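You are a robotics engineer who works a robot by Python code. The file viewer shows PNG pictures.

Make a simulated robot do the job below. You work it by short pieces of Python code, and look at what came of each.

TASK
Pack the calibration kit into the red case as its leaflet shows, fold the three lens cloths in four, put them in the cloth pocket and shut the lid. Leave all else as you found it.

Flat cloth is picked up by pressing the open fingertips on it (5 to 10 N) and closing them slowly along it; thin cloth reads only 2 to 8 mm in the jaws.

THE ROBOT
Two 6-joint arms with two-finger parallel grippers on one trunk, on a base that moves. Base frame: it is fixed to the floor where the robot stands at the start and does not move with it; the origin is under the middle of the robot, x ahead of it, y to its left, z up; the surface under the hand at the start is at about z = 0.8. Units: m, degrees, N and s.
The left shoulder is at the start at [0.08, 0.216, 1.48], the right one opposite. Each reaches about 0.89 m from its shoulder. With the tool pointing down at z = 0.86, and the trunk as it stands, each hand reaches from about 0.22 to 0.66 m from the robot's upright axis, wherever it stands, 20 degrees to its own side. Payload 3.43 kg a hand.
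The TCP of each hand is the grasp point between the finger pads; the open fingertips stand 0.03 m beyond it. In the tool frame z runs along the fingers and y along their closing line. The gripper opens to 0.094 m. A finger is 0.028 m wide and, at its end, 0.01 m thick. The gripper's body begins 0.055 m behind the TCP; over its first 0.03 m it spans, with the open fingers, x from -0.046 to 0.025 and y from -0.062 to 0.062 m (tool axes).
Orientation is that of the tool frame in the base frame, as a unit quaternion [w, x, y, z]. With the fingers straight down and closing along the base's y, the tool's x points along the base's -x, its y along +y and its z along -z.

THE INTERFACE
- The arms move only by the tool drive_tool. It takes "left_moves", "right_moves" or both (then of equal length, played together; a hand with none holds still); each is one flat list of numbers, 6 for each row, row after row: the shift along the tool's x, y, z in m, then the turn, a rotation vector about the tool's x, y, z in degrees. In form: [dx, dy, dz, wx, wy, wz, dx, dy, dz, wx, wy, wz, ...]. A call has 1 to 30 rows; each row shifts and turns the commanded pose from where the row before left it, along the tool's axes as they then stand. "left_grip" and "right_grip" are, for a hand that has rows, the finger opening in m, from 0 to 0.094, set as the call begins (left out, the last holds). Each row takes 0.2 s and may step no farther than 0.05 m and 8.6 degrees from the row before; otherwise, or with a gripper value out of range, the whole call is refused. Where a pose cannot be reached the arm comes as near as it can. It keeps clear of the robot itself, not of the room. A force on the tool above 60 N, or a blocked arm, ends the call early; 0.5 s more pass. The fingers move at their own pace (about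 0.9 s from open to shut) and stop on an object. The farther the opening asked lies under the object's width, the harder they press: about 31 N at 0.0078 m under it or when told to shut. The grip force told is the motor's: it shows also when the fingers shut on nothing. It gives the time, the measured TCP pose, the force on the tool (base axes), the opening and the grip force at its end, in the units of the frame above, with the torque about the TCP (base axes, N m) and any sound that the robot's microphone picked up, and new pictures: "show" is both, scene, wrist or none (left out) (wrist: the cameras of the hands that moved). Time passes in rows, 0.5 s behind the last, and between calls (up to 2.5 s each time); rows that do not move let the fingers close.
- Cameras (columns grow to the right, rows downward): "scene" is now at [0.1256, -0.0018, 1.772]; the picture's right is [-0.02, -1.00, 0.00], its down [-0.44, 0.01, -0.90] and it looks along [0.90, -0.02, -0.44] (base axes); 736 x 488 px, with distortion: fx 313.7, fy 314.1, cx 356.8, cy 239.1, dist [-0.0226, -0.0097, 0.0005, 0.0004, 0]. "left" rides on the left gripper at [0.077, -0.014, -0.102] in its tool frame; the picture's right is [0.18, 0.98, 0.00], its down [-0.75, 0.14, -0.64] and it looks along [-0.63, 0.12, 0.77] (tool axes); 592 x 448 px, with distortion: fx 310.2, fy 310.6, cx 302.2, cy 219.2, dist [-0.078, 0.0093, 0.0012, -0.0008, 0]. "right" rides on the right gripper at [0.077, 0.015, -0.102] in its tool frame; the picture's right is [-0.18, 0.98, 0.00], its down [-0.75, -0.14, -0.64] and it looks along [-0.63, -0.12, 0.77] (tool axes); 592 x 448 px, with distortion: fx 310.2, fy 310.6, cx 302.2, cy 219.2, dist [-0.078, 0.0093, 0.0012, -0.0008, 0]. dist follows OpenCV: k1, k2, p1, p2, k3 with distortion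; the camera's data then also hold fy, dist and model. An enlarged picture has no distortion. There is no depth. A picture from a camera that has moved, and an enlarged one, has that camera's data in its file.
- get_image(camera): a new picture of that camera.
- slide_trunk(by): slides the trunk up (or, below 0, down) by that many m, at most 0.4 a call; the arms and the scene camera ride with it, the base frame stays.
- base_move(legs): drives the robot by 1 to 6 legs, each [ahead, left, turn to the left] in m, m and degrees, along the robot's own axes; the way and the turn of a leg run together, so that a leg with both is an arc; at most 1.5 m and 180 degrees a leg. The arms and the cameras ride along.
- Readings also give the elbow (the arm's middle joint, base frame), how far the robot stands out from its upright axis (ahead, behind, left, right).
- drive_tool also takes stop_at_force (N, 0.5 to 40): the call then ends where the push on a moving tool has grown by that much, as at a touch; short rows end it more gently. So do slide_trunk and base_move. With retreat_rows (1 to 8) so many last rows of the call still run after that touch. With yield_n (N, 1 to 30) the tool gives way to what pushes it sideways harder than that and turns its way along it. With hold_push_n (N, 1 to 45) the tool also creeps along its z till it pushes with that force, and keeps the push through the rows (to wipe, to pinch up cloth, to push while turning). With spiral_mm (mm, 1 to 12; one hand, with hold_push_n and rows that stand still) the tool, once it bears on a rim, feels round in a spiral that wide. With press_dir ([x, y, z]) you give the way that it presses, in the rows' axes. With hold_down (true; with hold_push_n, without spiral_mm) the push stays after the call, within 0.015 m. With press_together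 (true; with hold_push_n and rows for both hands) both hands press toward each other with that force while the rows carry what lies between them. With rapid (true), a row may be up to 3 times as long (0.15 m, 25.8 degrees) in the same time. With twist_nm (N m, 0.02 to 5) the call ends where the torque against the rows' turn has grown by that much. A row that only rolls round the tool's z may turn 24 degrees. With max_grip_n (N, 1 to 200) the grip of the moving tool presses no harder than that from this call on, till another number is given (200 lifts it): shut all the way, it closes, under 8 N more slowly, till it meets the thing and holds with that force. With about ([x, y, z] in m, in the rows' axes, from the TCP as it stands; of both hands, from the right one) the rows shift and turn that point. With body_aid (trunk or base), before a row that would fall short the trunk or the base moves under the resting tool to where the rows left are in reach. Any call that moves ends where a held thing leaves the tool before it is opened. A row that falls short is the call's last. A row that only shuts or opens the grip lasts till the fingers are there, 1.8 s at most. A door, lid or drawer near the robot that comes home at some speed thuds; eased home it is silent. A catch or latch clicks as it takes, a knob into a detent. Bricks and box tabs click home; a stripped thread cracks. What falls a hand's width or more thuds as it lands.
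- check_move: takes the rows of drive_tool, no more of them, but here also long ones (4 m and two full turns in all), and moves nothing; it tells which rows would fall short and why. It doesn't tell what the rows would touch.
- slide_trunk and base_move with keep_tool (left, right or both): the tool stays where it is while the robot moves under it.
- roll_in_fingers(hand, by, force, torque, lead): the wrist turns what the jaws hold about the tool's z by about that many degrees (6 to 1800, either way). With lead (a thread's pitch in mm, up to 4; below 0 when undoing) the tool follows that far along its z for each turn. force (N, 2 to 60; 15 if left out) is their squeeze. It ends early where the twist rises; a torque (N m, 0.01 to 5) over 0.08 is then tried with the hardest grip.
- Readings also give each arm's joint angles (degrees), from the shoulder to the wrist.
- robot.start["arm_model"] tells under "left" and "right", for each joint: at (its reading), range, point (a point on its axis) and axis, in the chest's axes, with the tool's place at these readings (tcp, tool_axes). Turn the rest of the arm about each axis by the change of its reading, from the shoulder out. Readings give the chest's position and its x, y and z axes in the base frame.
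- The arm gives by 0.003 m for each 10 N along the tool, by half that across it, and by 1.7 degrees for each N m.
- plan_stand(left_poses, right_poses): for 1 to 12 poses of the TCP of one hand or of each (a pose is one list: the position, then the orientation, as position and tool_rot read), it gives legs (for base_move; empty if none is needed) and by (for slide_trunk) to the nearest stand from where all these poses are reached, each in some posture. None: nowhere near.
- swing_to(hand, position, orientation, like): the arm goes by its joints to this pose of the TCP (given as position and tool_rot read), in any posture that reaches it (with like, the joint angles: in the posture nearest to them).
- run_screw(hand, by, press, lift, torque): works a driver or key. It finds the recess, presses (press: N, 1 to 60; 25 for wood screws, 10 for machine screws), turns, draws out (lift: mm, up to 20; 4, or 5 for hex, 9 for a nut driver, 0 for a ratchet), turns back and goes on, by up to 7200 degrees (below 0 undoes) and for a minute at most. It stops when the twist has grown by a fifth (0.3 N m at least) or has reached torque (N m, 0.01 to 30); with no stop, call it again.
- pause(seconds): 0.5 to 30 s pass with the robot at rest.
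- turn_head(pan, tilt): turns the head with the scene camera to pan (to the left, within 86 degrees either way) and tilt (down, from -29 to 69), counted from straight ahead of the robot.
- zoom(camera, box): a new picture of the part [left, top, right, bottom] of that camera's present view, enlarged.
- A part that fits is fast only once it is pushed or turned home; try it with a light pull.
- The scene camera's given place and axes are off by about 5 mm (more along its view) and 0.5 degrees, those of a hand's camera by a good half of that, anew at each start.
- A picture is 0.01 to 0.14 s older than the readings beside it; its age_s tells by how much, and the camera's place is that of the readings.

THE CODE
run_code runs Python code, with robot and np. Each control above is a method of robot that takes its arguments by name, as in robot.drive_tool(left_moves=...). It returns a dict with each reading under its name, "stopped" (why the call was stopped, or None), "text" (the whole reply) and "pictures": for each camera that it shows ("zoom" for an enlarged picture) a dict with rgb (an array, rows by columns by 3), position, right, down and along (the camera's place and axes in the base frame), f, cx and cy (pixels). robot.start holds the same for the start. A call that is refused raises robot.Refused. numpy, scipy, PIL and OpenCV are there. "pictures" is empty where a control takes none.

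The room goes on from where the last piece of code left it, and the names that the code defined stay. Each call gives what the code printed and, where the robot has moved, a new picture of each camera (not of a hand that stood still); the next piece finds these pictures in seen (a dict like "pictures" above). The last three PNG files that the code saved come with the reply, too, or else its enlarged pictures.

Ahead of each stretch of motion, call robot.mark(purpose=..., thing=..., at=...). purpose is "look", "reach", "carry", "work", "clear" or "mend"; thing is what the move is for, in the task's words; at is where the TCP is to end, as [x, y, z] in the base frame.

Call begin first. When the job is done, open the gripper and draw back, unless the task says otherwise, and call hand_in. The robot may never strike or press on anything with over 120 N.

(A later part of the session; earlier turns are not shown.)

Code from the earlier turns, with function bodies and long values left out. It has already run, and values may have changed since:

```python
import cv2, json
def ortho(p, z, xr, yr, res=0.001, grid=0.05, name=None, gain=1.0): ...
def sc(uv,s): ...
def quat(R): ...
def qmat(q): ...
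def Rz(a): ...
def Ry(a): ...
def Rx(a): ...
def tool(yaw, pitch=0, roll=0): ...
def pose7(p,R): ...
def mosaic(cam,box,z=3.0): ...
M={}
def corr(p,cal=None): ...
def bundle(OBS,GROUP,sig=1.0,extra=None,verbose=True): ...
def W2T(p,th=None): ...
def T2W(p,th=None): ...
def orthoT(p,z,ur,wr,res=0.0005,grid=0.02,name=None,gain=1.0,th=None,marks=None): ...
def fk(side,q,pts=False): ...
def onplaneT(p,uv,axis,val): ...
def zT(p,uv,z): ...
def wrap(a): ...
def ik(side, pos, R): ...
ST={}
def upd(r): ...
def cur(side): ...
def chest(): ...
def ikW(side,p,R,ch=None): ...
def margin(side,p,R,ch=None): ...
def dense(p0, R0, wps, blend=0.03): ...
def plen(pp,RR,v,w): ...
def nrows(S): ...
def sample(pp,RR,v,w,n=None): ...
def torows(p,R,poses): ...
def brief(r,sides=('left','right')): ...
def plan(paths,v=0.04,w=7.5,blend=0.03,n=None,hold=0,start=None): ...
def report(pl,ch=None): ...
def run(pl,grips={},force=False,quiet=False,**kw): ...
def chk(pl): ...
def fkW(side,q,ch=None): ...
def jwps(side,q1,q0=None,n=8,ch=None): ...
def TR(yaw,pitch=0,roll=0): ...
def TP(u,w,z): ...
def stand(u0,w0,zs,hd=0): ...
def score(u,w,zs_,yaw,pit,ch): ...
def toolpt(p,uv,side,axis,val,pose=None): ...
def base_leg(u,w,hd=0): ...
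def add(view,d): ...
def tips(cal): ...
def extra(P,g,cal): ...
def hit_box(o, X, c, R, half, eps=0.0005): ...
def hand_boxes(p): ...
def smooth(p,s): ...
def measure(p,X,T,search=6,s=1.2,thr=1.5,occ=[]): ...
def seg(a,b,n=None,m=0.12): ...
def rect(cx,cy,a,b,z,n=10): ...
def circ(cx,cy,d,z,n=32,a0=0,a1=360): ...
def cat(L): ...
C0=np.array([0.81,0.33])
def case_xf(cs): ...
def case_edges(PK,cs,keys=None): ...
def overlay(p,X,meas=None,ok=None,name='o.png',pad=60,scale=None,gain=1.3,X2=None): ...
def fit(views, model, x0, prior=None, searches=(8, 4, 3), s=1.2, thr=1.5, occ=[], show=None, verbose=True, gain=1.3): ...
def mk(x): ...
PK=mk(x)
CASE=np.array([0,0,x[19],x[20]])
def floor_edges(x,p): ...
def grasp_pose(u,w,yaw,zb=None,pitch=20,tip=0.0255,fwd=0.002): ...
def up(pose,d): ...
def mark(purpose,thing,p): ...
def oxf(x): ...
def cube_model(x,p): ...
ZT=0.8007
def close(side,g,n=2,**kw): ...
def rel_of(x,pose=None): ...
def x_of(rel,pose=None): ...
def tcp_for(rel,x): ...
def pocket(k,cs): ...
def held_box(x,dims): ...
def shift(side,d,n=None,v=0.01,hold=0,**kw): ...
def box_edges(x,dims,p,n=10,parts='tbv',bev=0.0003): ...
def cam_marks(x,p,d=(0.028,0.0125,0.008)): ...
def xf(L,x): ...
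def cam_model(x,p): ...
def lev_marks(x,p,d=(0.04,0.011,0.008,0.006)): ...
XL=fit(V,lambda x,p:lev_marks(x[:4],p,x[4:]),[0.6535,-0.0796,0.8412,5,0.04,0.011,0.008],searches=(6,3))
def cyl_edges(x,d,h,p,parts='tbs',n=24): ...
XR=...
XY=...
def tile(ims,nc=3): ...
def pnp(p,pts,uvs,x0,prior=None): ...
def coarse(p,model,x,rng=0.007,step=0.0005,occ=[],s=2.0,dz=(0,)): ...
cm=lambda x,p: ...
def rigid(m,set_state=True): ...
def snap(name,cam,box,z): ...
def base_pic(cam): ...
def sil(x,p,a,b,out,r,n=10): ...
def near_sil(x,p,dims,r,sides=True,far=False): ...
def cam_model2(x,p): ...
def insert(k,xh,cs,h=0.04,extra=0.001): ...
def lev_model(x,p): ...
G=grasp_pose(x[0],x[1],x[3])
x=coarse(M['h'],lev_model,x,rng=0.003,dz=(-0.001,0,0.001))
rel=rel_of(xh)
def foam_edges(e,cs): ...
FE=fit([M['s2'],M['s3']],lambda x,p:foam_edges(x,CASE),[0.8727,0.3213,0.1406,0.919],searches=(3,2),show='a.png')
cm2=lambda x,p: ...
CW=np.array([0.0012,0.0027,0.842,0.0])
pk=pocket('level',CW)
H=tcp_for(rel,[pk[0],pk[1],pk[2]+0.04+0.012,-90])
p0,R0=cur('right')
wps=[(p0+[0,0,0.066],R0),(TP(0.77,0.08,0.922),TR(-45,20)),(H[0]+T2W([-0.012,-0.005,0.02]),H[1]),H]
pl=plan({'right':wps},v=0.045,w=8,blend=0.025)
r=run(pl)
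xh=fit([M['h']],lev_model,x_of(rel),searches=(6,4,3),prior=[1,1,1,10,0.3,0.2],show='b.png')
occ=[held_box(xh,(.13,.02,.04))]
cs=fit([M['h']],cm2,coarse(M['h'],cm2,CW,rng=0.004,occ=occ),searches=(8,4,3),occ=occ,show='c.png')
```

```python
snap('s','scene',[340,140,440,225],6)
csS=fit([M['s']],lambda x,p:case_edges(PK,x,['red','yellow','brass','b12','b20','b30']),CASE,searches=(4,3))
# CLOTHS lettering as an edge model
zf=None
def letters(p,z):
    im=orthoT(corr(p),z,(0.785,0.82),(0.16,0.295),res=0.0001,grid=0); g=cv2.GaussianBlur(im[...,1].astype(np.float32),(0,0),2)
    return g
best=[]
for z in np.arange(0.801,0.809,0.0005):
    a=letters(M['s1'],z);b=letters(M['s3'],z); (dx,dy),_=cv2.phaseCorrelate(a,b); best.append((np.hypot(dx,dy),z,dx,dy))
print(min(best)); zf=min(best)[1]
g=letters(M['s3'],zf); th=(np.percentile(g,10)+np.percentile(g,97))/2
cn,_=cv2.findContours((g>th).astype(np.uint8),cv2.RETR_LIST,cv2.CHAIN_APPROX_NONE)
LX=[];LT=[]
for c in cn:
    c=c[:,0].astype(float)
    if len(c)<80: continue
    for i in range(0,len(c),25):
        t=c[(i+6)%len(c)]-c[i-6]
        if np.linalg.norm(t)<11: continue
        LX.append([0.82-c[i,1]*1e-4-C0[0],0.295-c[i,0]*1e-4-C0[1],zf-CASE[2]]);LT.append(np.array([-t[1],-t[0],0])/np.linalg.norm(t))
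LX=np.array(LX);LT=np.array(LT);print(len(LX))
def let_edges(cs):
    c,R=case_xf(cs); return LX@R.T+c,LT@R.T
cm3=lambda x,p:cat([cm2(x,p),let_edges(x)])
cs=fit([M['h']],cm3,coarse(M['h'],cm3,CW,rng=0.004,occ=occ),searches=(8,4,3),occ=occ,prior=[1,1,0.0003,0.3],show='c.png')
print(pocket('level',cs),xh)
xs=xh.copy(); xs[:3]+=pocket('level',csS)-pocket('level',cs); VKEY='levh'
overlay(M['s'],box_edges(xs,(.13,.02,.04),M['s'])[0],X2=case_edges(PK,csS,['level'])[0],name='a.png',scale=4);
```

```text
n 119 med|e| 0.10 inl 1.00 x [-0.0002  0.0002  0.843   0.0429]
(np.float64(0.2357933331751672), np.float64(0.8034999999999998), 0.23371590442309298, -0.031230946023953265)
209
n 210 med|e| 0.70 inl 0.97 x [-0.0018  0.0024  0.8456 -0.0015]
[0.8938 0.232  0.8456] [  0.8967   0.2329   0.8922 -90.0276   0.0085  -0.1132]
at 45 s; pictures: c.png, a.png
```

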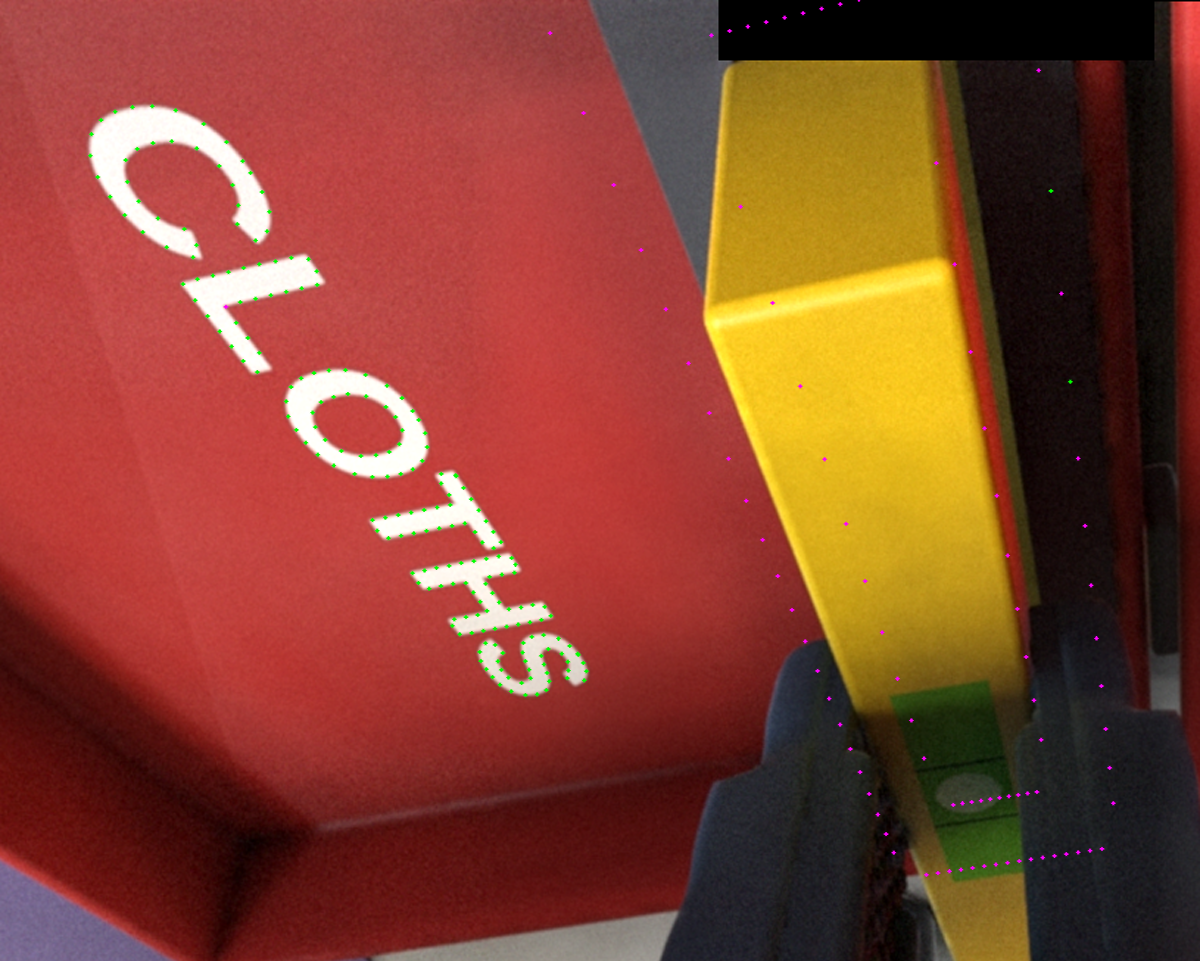

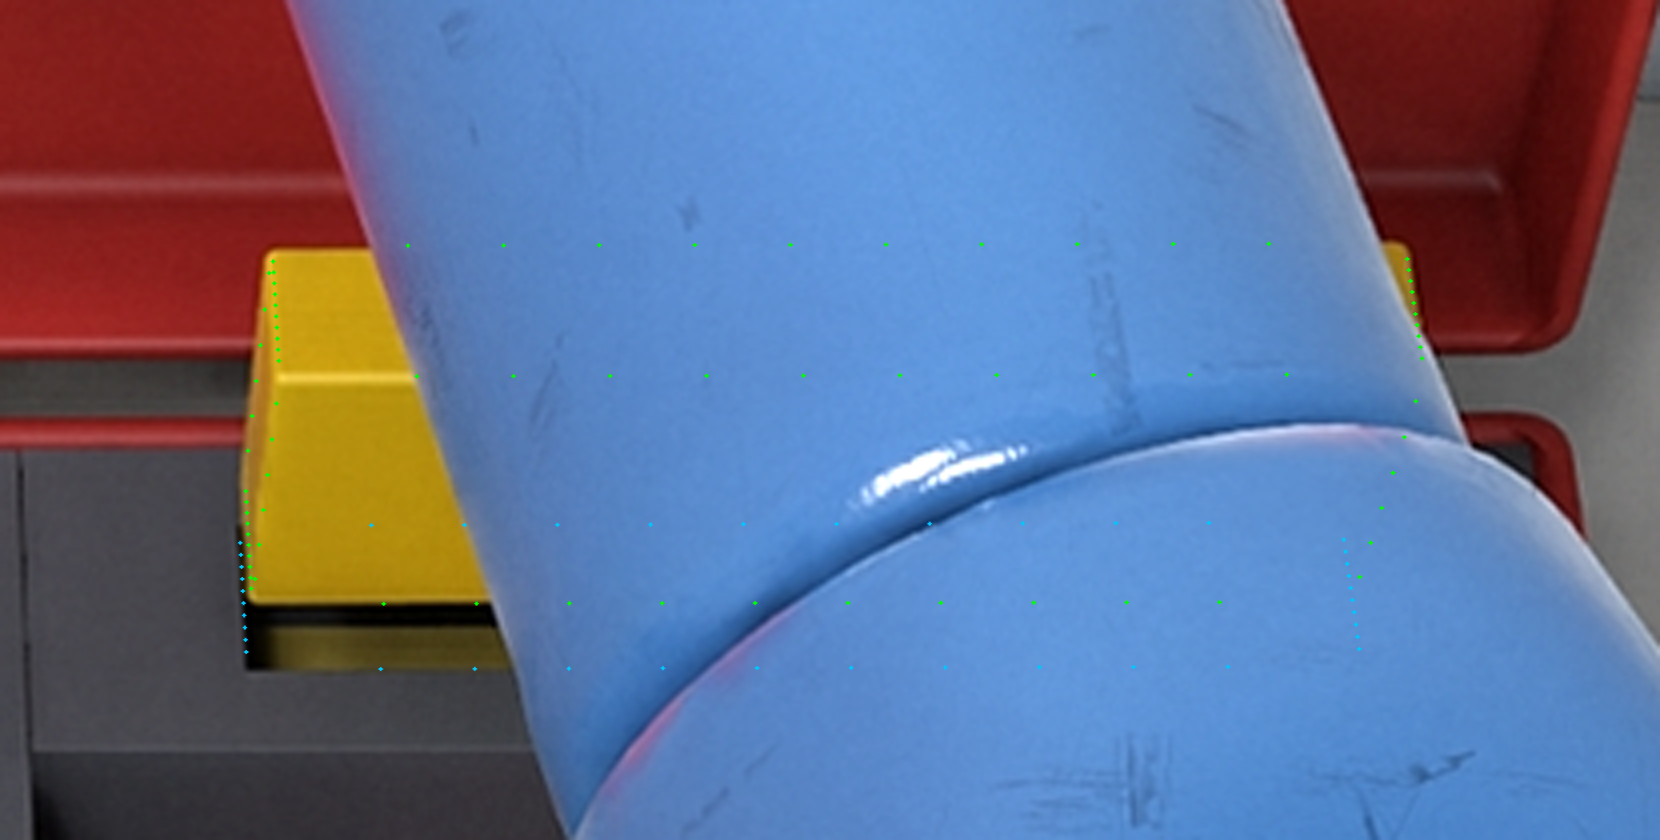

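```python
c_,R_=case_xf(CASE); LD=(LX@R_.T+c_-corr(M['s3'])['position'])@R_; LD/=LD[:,2:]
def let_edges(cs,dz=0):
    c,R=case_xf(cs); return (LX+LD*dz)@R.T+c,LT@R.T
def foam_near(cs):
    u0,w0=C0; v=PK['level']
    L=[seg((FE[0]-u0,0.24-w0,0),(FE[0]-u0,0.31-w0,0),30,0.03),seg((v[0]+0.011-u0,0.24-w0,0),(v[0]+0.011-u0,0.29-w0,0),20,0.03)]
    X,T=cat(L); c,R=case_xf(cs); return X@R.T+c,T@R.T
cm4=lambda x,p:cat([foam_near(x[:4]),let_edges(x[:4],x[4])])
x5=fit([M['h']],cm4,[0.0014,0.0024,0.8419,0,0.002],searches=(12,6,3),occ=occ,prior=[1,1,0.0001,0.3,1],show='c.png')
cs=x5[:4];print(pocket('level',cs))
def ends(x,p):
    a,b,h,r_=0.064,0.009,0.039,0.001
    return cat([sil(x,p,(-a,b,-r_),(-a,b,-h),(-1,0,0),r_,12),sil(x,p,(-a,-b,-h),(-0.045,-b,-h),(0,-1,-1),r_,10),sil(x,p,(-a,b,-r_),(-0.052,b,-r_),(0,1,1),r_,8),sil(x,p,(a,b,-r_),(a,0.002,-r_),(1,0,1),r_,8)])
xs=xh.copy(); xs[:3]+=pocket('level',csS)-pocket('level',cs)
d=fit([M['s']],lambda x,p:ends(np.r_[xs[:3]+x,xs[3:]],p),[0,0,0],searches=(8,4,3),prior=[1,1,0.0002],show='a.png')
print('wrist: level-pocket',xh[:3]-pocket('level',cs),' head:',xs[:3]+d-pocket('level',csS))
```

```text
n 237 med|e| 0.67 inl 0.97 x [ 0.002   0.0022  0.8419 -0.0361  0.0047]
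[0.8974 0.2317 0.8419]
n 38 med|e| 0.13 inl 1.00 x [ 0.0003  0.0006 -0.    ]
wrist: level-pocket [-0.0007  0.0013  0.0503]  head: [-0.0005  0.0019  0.0503]
at 45 s; pictures: c.png, a.png
```

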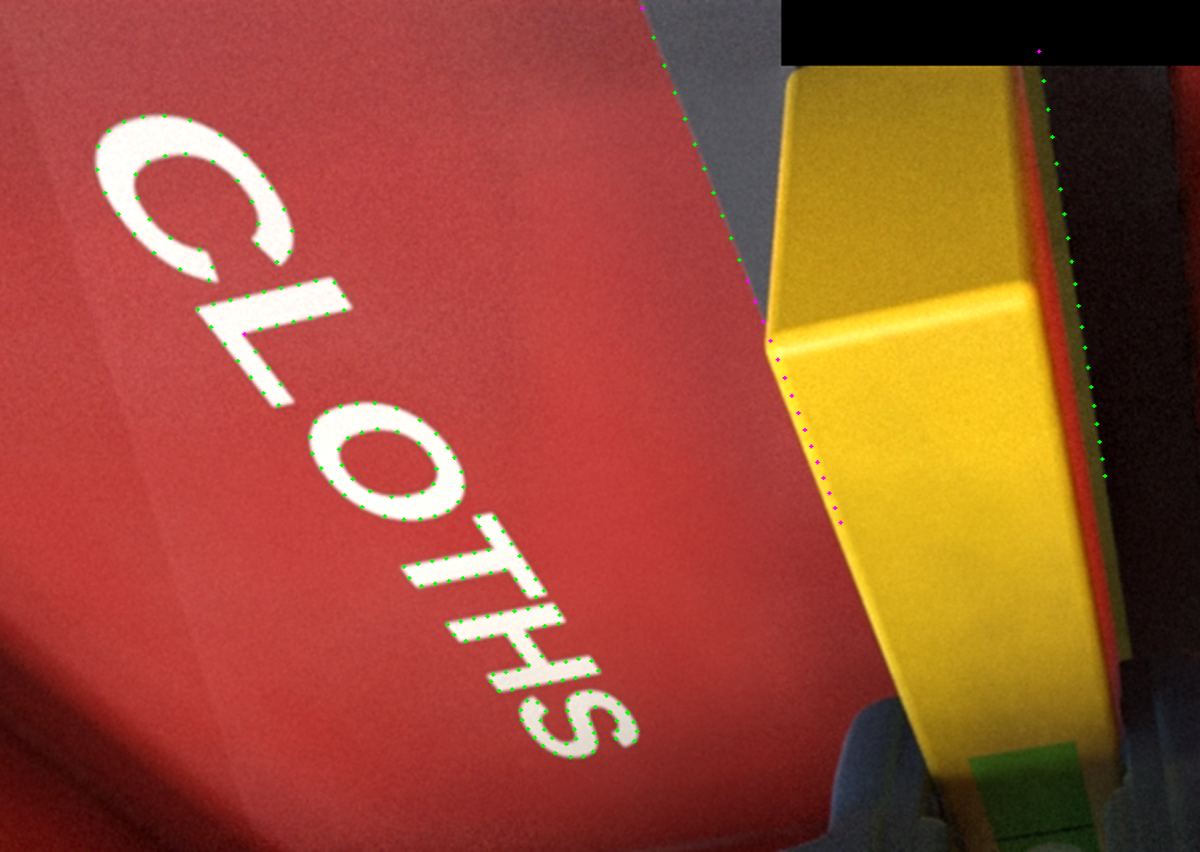

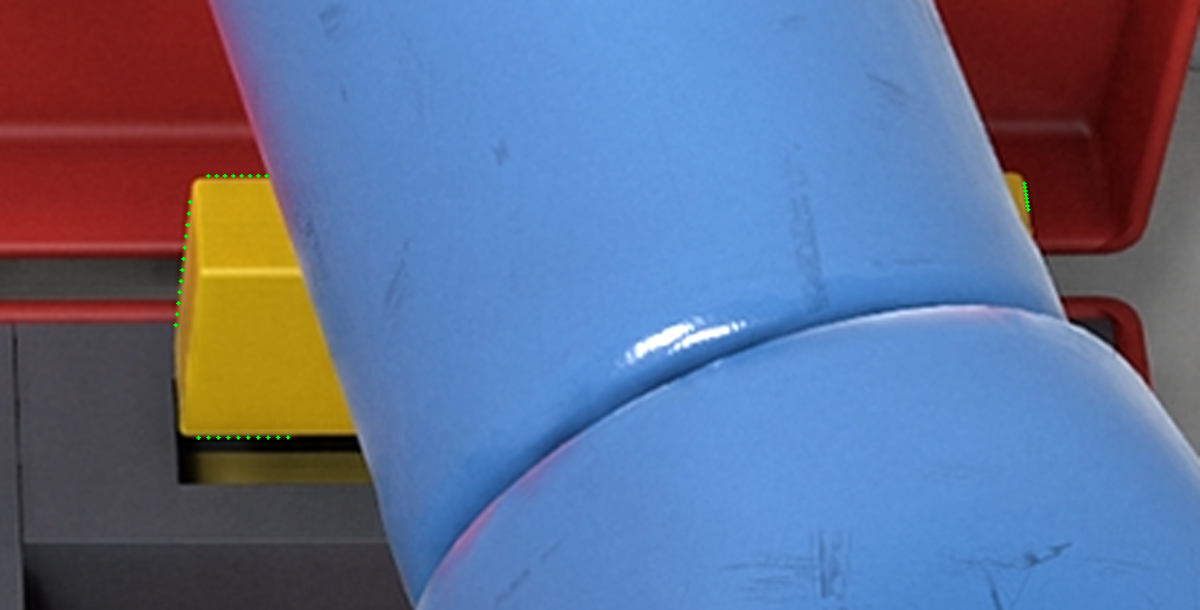

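```python
def put(k,xh,pk,h=0.04,yaw=None,extra=0.001,force=7):
    rel=rel_of(xh); zs=pk[2]-0.0182+h
    yaw=xh[3] if yaw is None else yaw
    A=tcp_for(rel,[pk[0],pk[1],pk[2]+h+0.004,yaw])
    p,R=cur('right')
    n=max(1,int(np.ceil(np.linalg.norm(A[0]-p)/0.005)))
    poses=sample(*dense(p,R,[A]),0.005,5,n)
    D=0.004+0.0182+extra
    poses+=[up(A,-D*t) for t in(0.15,0.35,0.58,0.8,1)]
    r=upd(robot.drive_tool(right_moves=torows(p,R,poses),stop_at_force=force)); brief(r,['right'])
    x=x_of(rel); print('top now',x,'pocket',pk,'gap mm %.1f'%((x[2]-zs)*1000)); return x[2]-zs
pk=np.array([0.8973,0.2312,0.8419])
put('level',xh,pk,yaw=-90.03)
```

```text
t 46.8 stopped: None
right T [0.8981 0.2386 0.877 ] yaw -90.1 pitch 20.1 roll 0.1 F [1.0, 0.4, 0.8] Tq [0.1, 0.37, -0.04] w 0.0191 gf 25.2 q [-13.5, 50.6, 0.0, 39.1, -19.6, -94.3, 103.0]
base [0.3038, 0.3102, -14.5] chest [0.3031, 0.3107, 1.3093] out [0.73, 0.41, 0.59, 0.35]
  > right joints allow a turn about the tool's z of: [70.0, -270.0]
top now [  0.8983   0.2314   0.8629 -90.0711  -0.0854  -0.2387] pocket [0.8973 0.2312 0.8419] gap mm -0.8
at 47 s; pictures: scene, right
```

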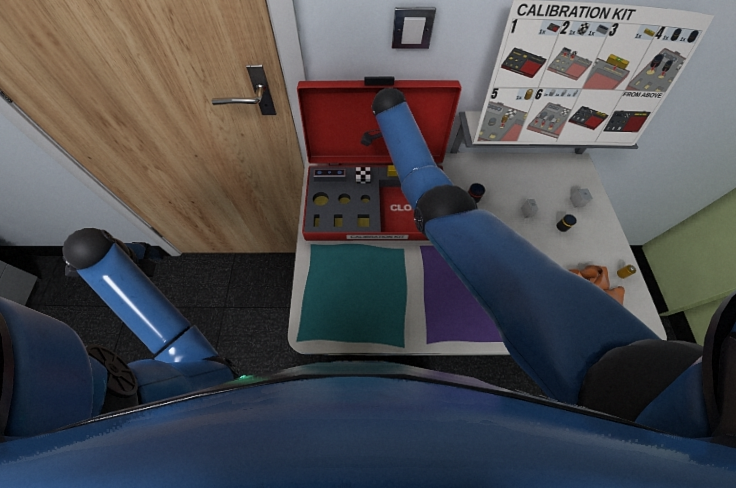

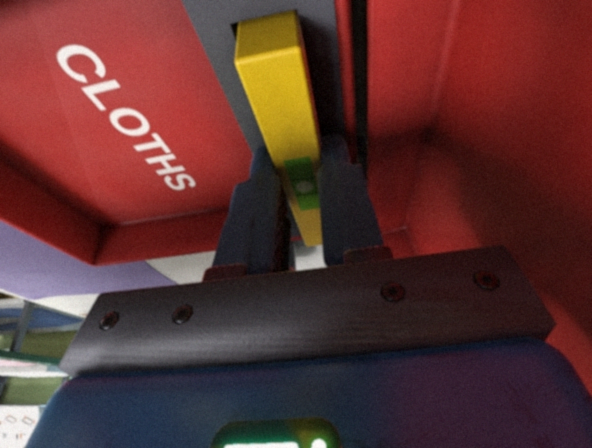

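```python
p0,R0=cur('right')
mark('clear','spirit level',p0+[0,0,0.04])
pl=plan({'right':[(p0+T2W([0,0,0.026]),R0),(p0+T2W([-0.02,0,0.042]),R0)]},v=0.025,blend=0.01); pl['right'].insert(0,(p0,R0))
r=run(pl,{'right':0.03})
G=grasp_pose(XR[0]-0.0007,XR[1],0)
mark('reach','red-ringed lens',G[0])
pl=plan({'right':[(TP(0.84,0.10,0.918),TR(-25,20)),up(G,0.04)]},v=0.045,w=8)
r=run(pl,{'right':0.06})
snap('h','right',[120,0,480,250],3)
def cyl_model(d,h,r_=0.001):
    def f(x,p):
        x=np.r_[x[:3],0,0,0] if len(x)<6 else x
        c,R=oxf(x); cl=R.T@(corr(p)['position']-c); a=np.arctan2(cl[1],cl[0]); hs=np.arccos(min(0.9,d/2/np.hypot(*cl[:2])))
        X=[];T=[];O=[]
        for t in np.linspace(a+hs+0.15,a+2*np.pi-hs-0.15,28): X.append([(d/2-r_)*np.cos(t),(d/2-r_)*np.sin(t),-r_]);T.append([-np.sin(t),np.cos(t),0]);O.append([np.cos(t),np.sin(t),1])
        for t in np.linspace(a-hs+0.15,a+hs-0.15,28): X.append([(d/2-r_)*np.cos(t),(d/2-r_)*np.sin(t),-h+r_]);T.append([-np.sin(t),np.cos(t),0]);O.append([np.cos(t),np.sin(t),-1])
        for t in(a-hs,a+hs):
            for z in np.linspace(-0.004,-h+0.003,10): X.append([(d/2-r_)*np.cos(t),(d/2-r_)*np.sin(t),z]);T.append([0,0,1]);O.append([np.cos(t),np.sin(t),0])
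        X=np.array(X)@R.T+c;T=np.array(T,float)@R.T;O=np.array(O)@R.T
        N=np.cross(T,X-corr(p)['position']);N/=np.linalg.norm(N,axis=1,keepdims=True);N*=np.sign((N*O).sum(1))[:,None]
        return X+r_*N,T
    return f
mod=cyl_model(0.042,0.04)
x=coarse(M['h'],mod,[XR[0],XR[1],0.841],dz=(-0.001,0,0.001))
x=fit([M['h']],mod,x,searches=(8,4,3),show='c.png')
fit([M['h']],lambda y,p:cyl_model(y[3],y[4])(y[:3],p),np.r_[x,0.042,0.04],searches=(4,3),prior=[1,1,1,0.0001,1])
```

```text
right 5 rows; min margin 8.9 at 4 [ -14.   45.    0.   57.  -20. -106.   99.] max stretch 0.666 end [ -14.   45.    0.   57.  -20. -106.   99.]
t 48.7 stopped: None
right T [0.8775 0.2386 0.9184] yaw -90.0 pitch 20.1 roll 0.1 F [1.6, -2.1, -1.8] Tq [0.19, 0.43, -0.1] w 0.0301 gf 0.1 q [-13.9, 45.0, 0.0, 57.4, -20.4, -106.3, 99.0]
base [0.3038, 0.3101, -14.5] chest [0.3034, 0.3107, 1.3093] out [0.71, 0.41, 0.59, 0.35]
  > right joints allow a turn about the tool's z of: [70.0, -270.0]
right 13 rows; min margin 8.7 at 0 [ -13.   43.    0.   61.  -21. -106.   94.] max stretch 0.624 end [ 14.  23.   0.  91.   5. -95. -13.]
t 51.7 stopped: None
right T [0.8295 0.0468 0.8945] yaw -0.1 pitch 20.2 roll 0.3 F [1.0, 1.1, -1.8] Tq [-0.14, 0.28, 0.07] w 0.0603 gf 0.1 q [14.3, 22.7, 0.0, 91.8, 5.0, -94.8, -12.6]
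base [0.3038, 0.3101, -14.5] chest [0.3033, 0.3105, 1.3093] out [0.64, 0.41, 0.59, 0.38]
  > right joints allow a turn about the tool's z of: [180.0, -160.0]
n 72 med|e| 0.28 inl 0.96 x [0.838  0.0475 0.8429]
n 72 med|e| 0.25 inl 0.94 x [0.8384 0.0475 0.8426 0.042  0.0405]
at 52 s; pictures: scene, right, c.png
```

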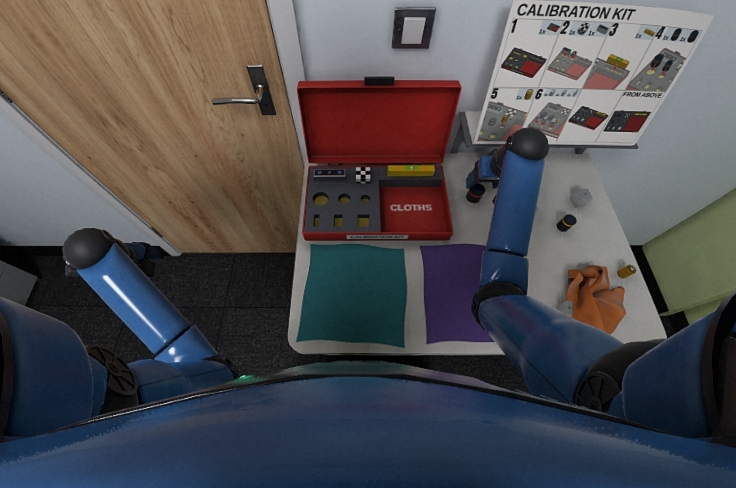

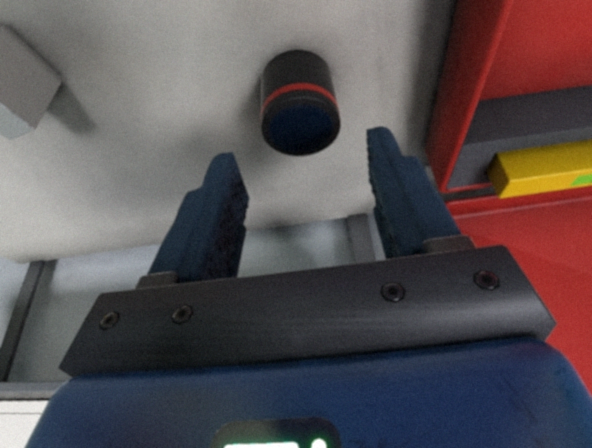

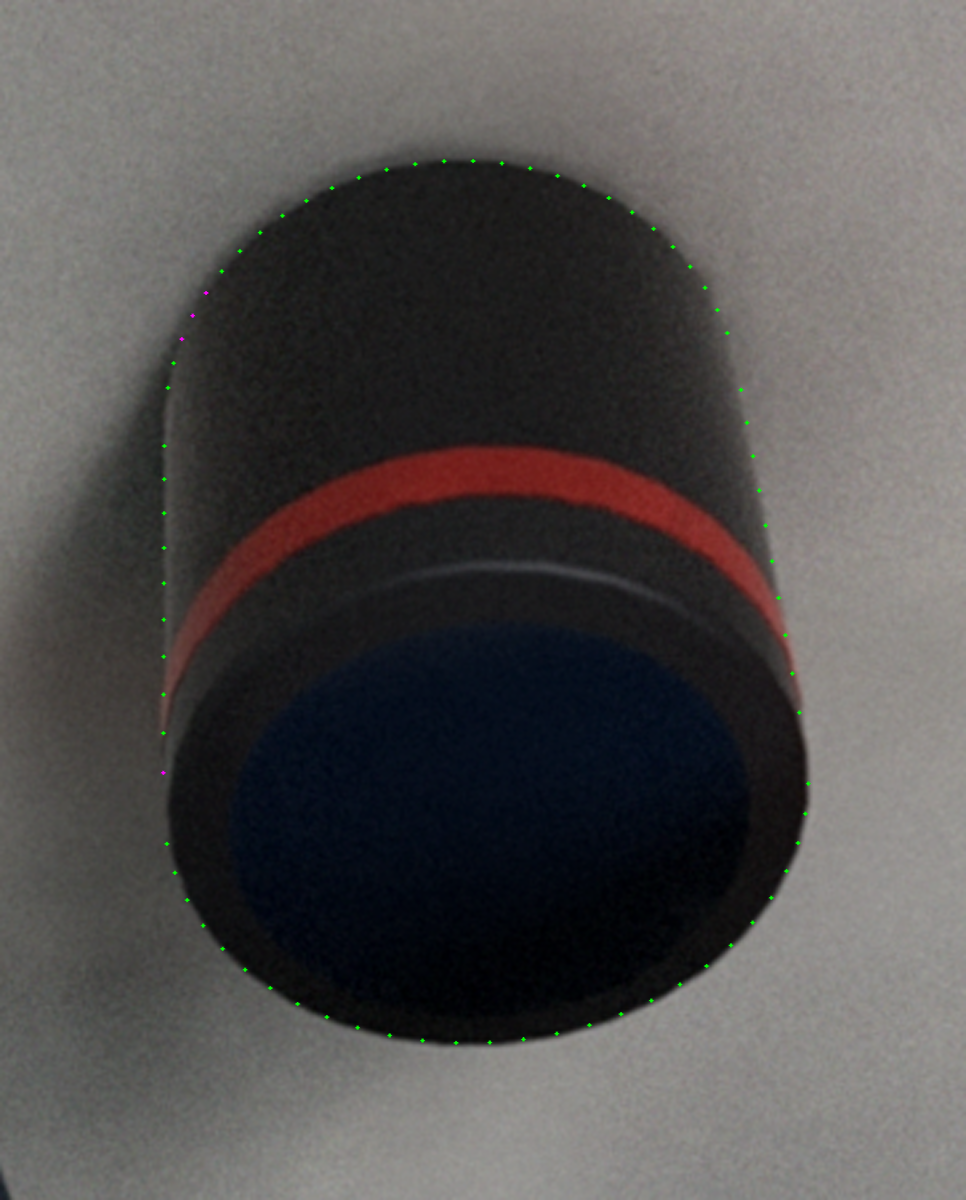

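```python
def cyl_on_table(p,x0,d,h,show=None):
    y=fit([p],lambda y,p:cyl_model(y[2],y[3])([y[0],y[1],ZT+y[3]],p),[x0[0],x0[1],d,h],searches=(8,4,3),prior=[1,1,0.0003,0.001],show=show)
    return y
y=cyl_on_table(M['h'],x,0.0423,0.041)
G=grasp_pose(y[0],y[1],0)
r=run(plan({'right':[G]},v=0.02))
r=close('right',0.033,n=1); brief(r,['right'])
snap('h','right',[190,0,410,260],3);
y=cyl_on_table(M['h'],y,y[2],y[3],show='c.png')
xh=np.array([y[0],y[1],ZT+y[3],0,0,0]);rel=rel_of(xh);print(rel[0])
```

```text
n 72 med|e| 0.25 inl 0.96 x [0.8394 0.0474 0.0423 0.0408]
right 4 rows; min margin 21.4 at 0 [ 14.  22.   0.  91.   5. -94. -13.] max stretch 0.548 end [ 14.  21.   0.  86.   5. -88. -13.]
t 52.9 stopped: None
right T [0.8313 0.048  0.8538] yaw -0.2 pitch 20.1 roll -0.3 F [1.6, -0.9, 0.5] Tq [0.17, 0.29, 0.19] w 0.0603 gf 0.0 q [13.9, 21.3, 0.0, 86.4, 4.4, -88.1, -12.9]
base [0.3038, 0.3101, -14.5] chest [0.3032, 0.3105, 1.3093] out [0.64, 0.41, 0.59, 0.38]
  > right joints allow a turn about the tool's z of: [180.0, -160.0]
t 54.5 stopped: None
right T [0.8307 0.0482 0.8545] yaw -0.2 pitch 20.1 roll -0.1 F [2.4, -1.2, 0.9] Tq [0.2, 0.32, 0.23] w 0.0405 gf 30.9 q [13.9, 21.2, 0.0, 86.6, 4.4, -88.2, -12.9]
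base [0.3038, 0.3101, -14.5] chest [0.3032, 0.3107, 1.3093] out [0.64, 0.41, 0.59, 0.38]
  > right joints allow a turn about the tool's z of: [180.0, -160.0]
n 44 med|e| 0.26 inl 0.91 x [0.8391 0.048  0.0426 0.041 ]
[-0.0035 -0.0002  0.0149]
at 55 s; pictures: scene, right, c.png
```

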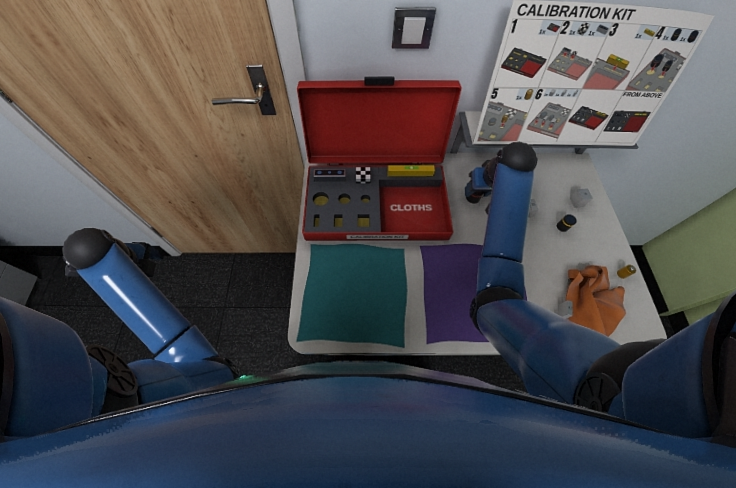

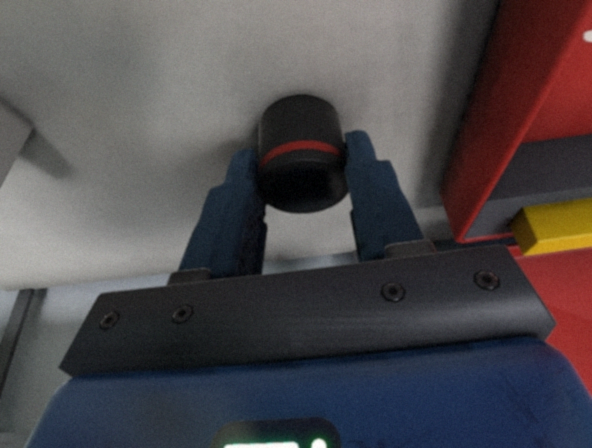

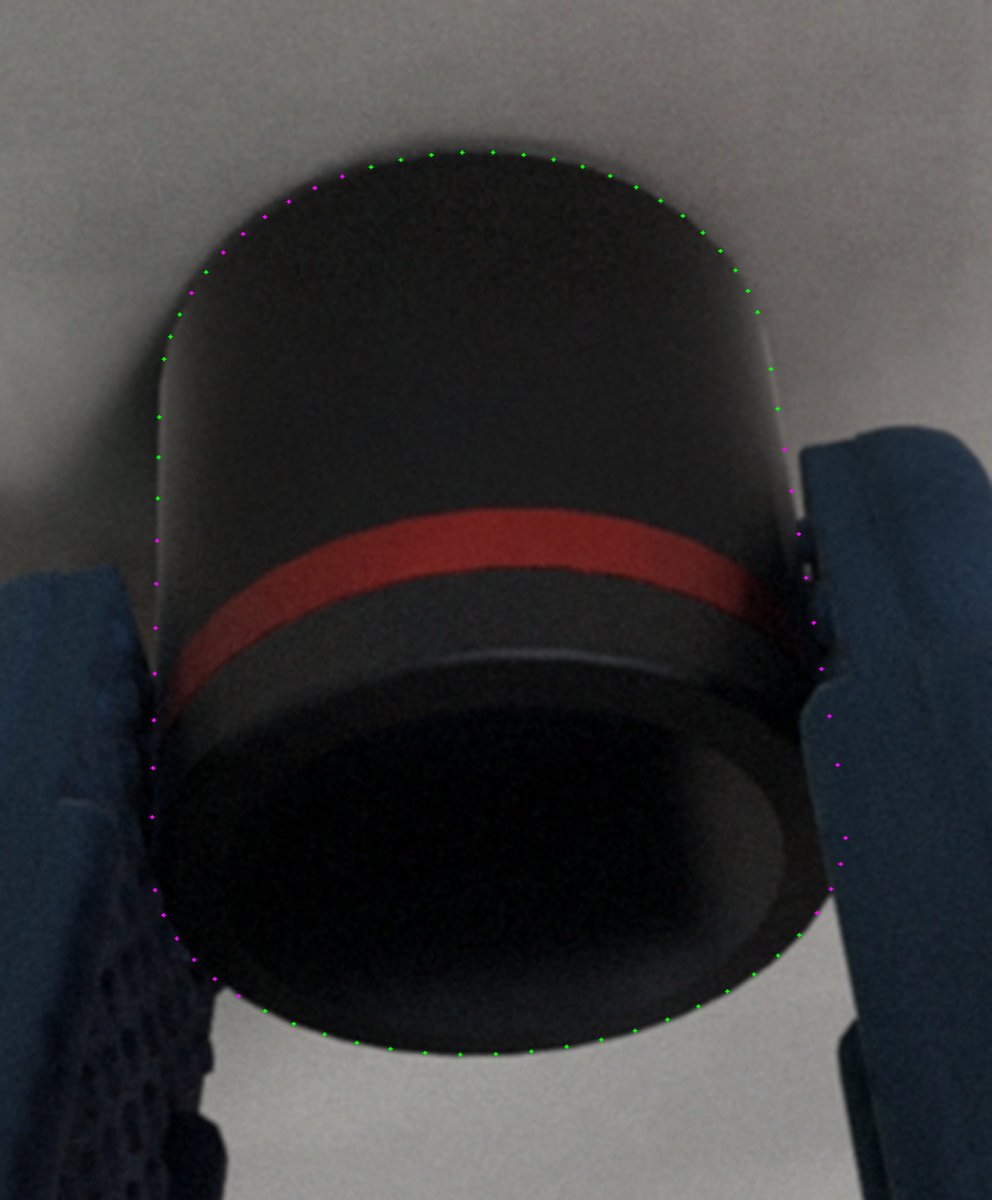

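```python
CW=np.array([-0.0008,0.0002,0.8418,0.0])
PACKED={'cube':(.04,.04,.04),'camera':(.026,.09,.04),'level':(.02,.13,.04)}
def packed_boxes(): return [held_box(np.r_[pocket(k,CW)+[0,0,d[2]-0.018],0],d) for k,d in PACKED.items()]
def carry(k,thing,rel,h,dims,yaw=0,via=None,lift=0.066,hover=0.011):
    pk=pocket(k,CW)
    H=tcp_for(rel,[pk[0],pk[1],pk[2]+h+hover,yaw])
    p0,R0=cur('right')
    mark('carry',thing,up(H,-0.018-hover)[0])
    wps=[(p0+[0,0,lift],R0)]+(via or [])+[up(H,0.022),H]
    r=run(plan({'right':wps},v=0.045,w=8,blend=0.025))
    snap('h','right',[0,0,592,270],2.5)
    x0=x_of(rel)
    occ=[held_box(x0,dims)]+packed_boxes()
    cmk=lambda x,p:case_edges(PK,x,[q for q in PK if q not in PACKED])
    cs=fit([M['h']],cmk,coarse(M['h'],cmk,CW,rng=0.004,occ=occ),searches=(8,4,3),occ=occ,prior=[1,1,0.0003,0.2],show='c.png')
    print('pocket',pocket(k,cs),'part',x0)
    return x0,cs
x0,cs=carry('red','red-ringed lens',rel,y[3],(.042,.042,.041))
mod=cyl_model(y[2],y[3])
xh=fit([M['h']],mod,x0,searches=(6,4,3),prior=[1,1,0.0002,0.01,0.3,0.1],show='b.png')
```

```text
right 13 rows; min margin 14.0 at 6 [ -13.   22.    0.   99.   -5. -101.   12.] max stretch 0.579 end [-36.  33.   0.  77. -12. -94.  34.]
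t 57.6 stopped: None
right T [0.7976 0.482  0.9059] yaw -0.2 pitch 20.0 roll -0.2 F [1.7, 0.0, -2.5] Tq [-0.03, 0.24, 0.14] w 0.0405 gf 30.6 q [-36.3, 32.8, 0.0, 77.2, -12.0, -93.7, 34.2]
base [0.3038, 0.3101, -14.5] chest [0.3033, 0.3101, 1.3093] out [0.61, 0.41, 0.58, 0.35]
  > right joints allow a turn about the tool's z of: [130.0, -200.0]
n 130 med|e| 0.24 inl 0.98 x [-0.0004  0.0004  0.8419 -0.0453]
pocket [0.8069 0.4826 0.8419] part [0.806  0.4818 0.8931 0.0074 0.11   0.05  ]
n 51 med|e| 0.35 inl 0.90 x [0.8063 0.4818 0.8929 0.0074 0.2509 0.0494]
at 58 s; pictures: scene, right, c.png, b.png
```

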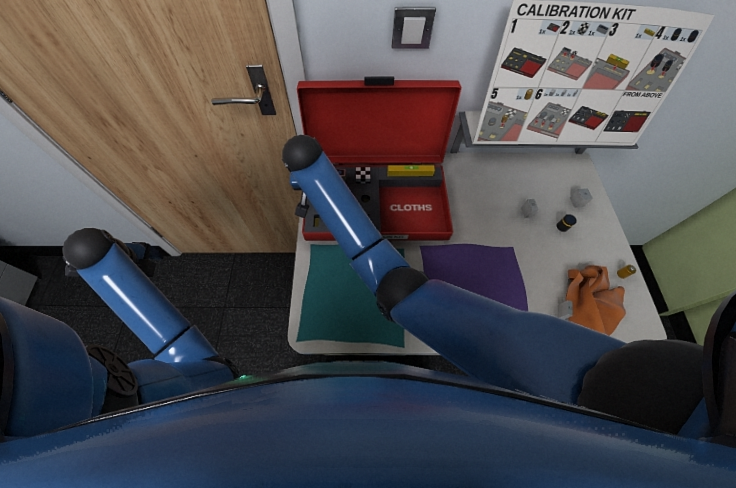

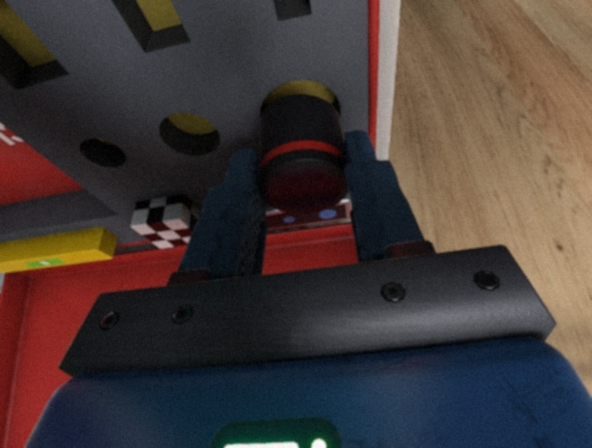

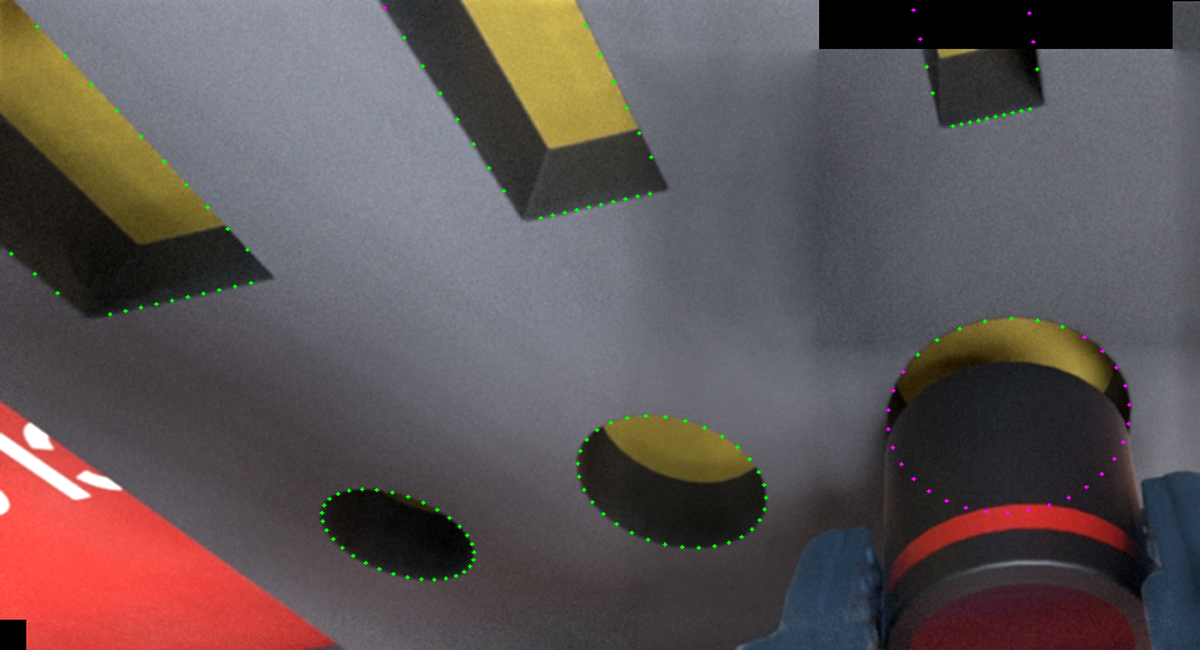

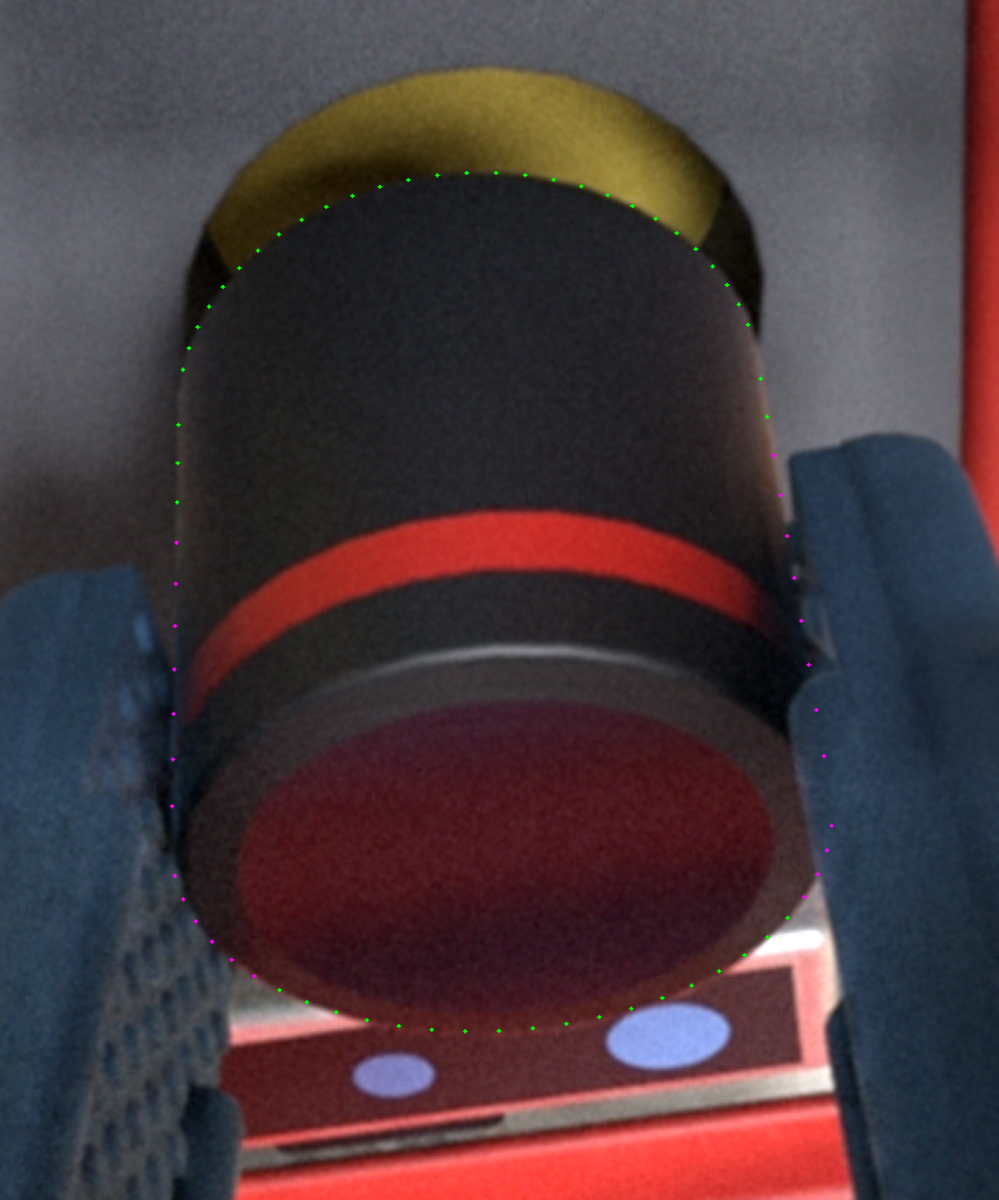

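```python
put('red',xh,pocket('red',cs),h=y[3],yaw=0)
```

```text
t 59.5 stopped: None
right T [0.7992 0.483  0.8769] yaw -0.2 pitch 20.2 roll -0.2 F [2.7, -0.4, -0.9] Tq [-0.08, 0.17, 0.08] w 0.0405 gf 30.5 q [-36.4, 32.1, 0.0, 73.2, -12.1, -89.0, 35.2]
base [0.3038, 0.3101, -14.5] chest [0.3036, 0.3105, 1.3093] out [0.61, 0.41, 0.59, 0.35]
  > right joints allow a turn about the tool's z of: [130.0, -200.0]
top now [ 0.8079  0.4827  0.8639 -0.0027  0.016  -0.1184] pocket [0.8069 0.4826 0.8419] gap mm -0.8
at 59 s; pictures: scene, right
```

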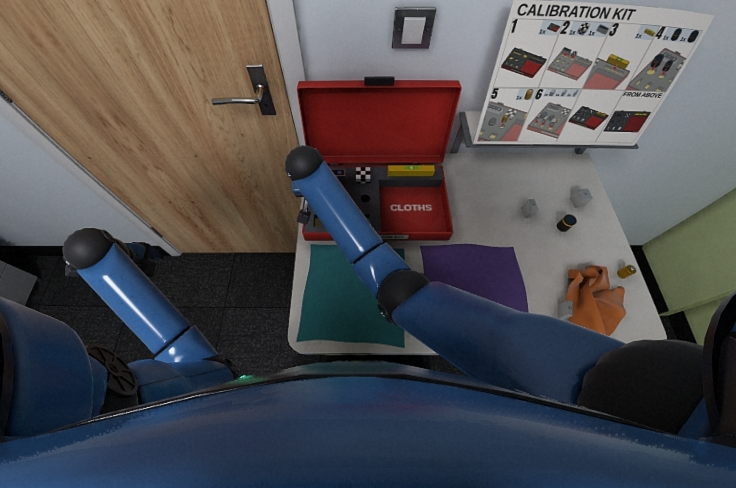

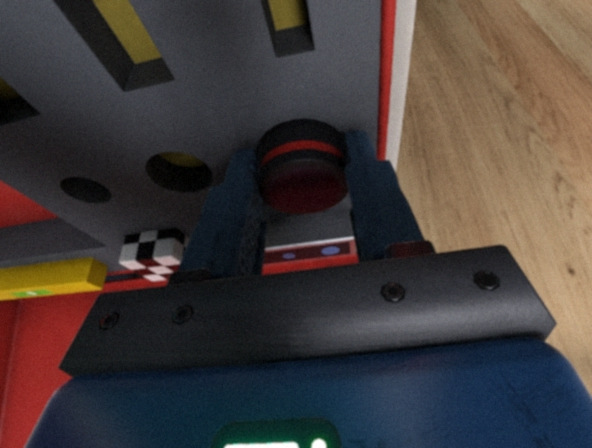

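```python
def leave_to(thing0,thing1,G,g,hover=0.04,via=None):
    p0,R0=cur('right')
    mark('clear',thing0,p0+[0,0,0.04])
    close('right',g,n=1)
    mark('reach',thing1,G[0])
    pl=plan({'right':[(p0+[0,0,0.052],R0)]+(via or [])+[up(G,hover+0.022),up(G,hover)]},v=0.047,w=8,blend=0.025)
    return run(pl)
G=grasp_pose(XY[0]-0.0005,XY[1]+0.001,-10)
leave_to('red-ringed lens','yellow-ringed lens',G,0.051)
snap('h','right',[120,0,480,250],3)
mod=cyl_model(0.0324,0.041)
x=coarse(M['h'],mod,[XY[0],XY[1],ZT+0.041])
y=cyl_on_table(M['h'],x,0.0324,0.041,show='c.png')
```

```text
right 17 rows; min margin 10.5 at 8 [   2.   13.    0.  111.   -1. -105.    2.] max stretch 0.582 end [ 42.  26.   0.  87.  10. -95. -29.]
t 64.1 stopped: None
right T [ 0.7328 -0.1819  0.8944] yaw -9.8 pitch 20.1 roll 0.1 F [1.9, -0.8, -1.9] Tq [0.15, 0.34, 0.07] w 0.0515 gf 0.0 q [42.3, 25.5, 0.0, 87.2, 10.8, -95.5, -29.6]
base [0.3038, 0.3101, -14.5] chest [0.3033, 0.311, 1.3093] out [0.54, 0.41, 0.59, 0.61]
  > right joints allow a turn about the tool's z of: [200.0, -140.0]
n 74 med|e| 0.13 inl 1.00 x [ 0.7411 -0.1832  0.032   0.0412]
at 64 s; pictures: scene, right, c.png
```

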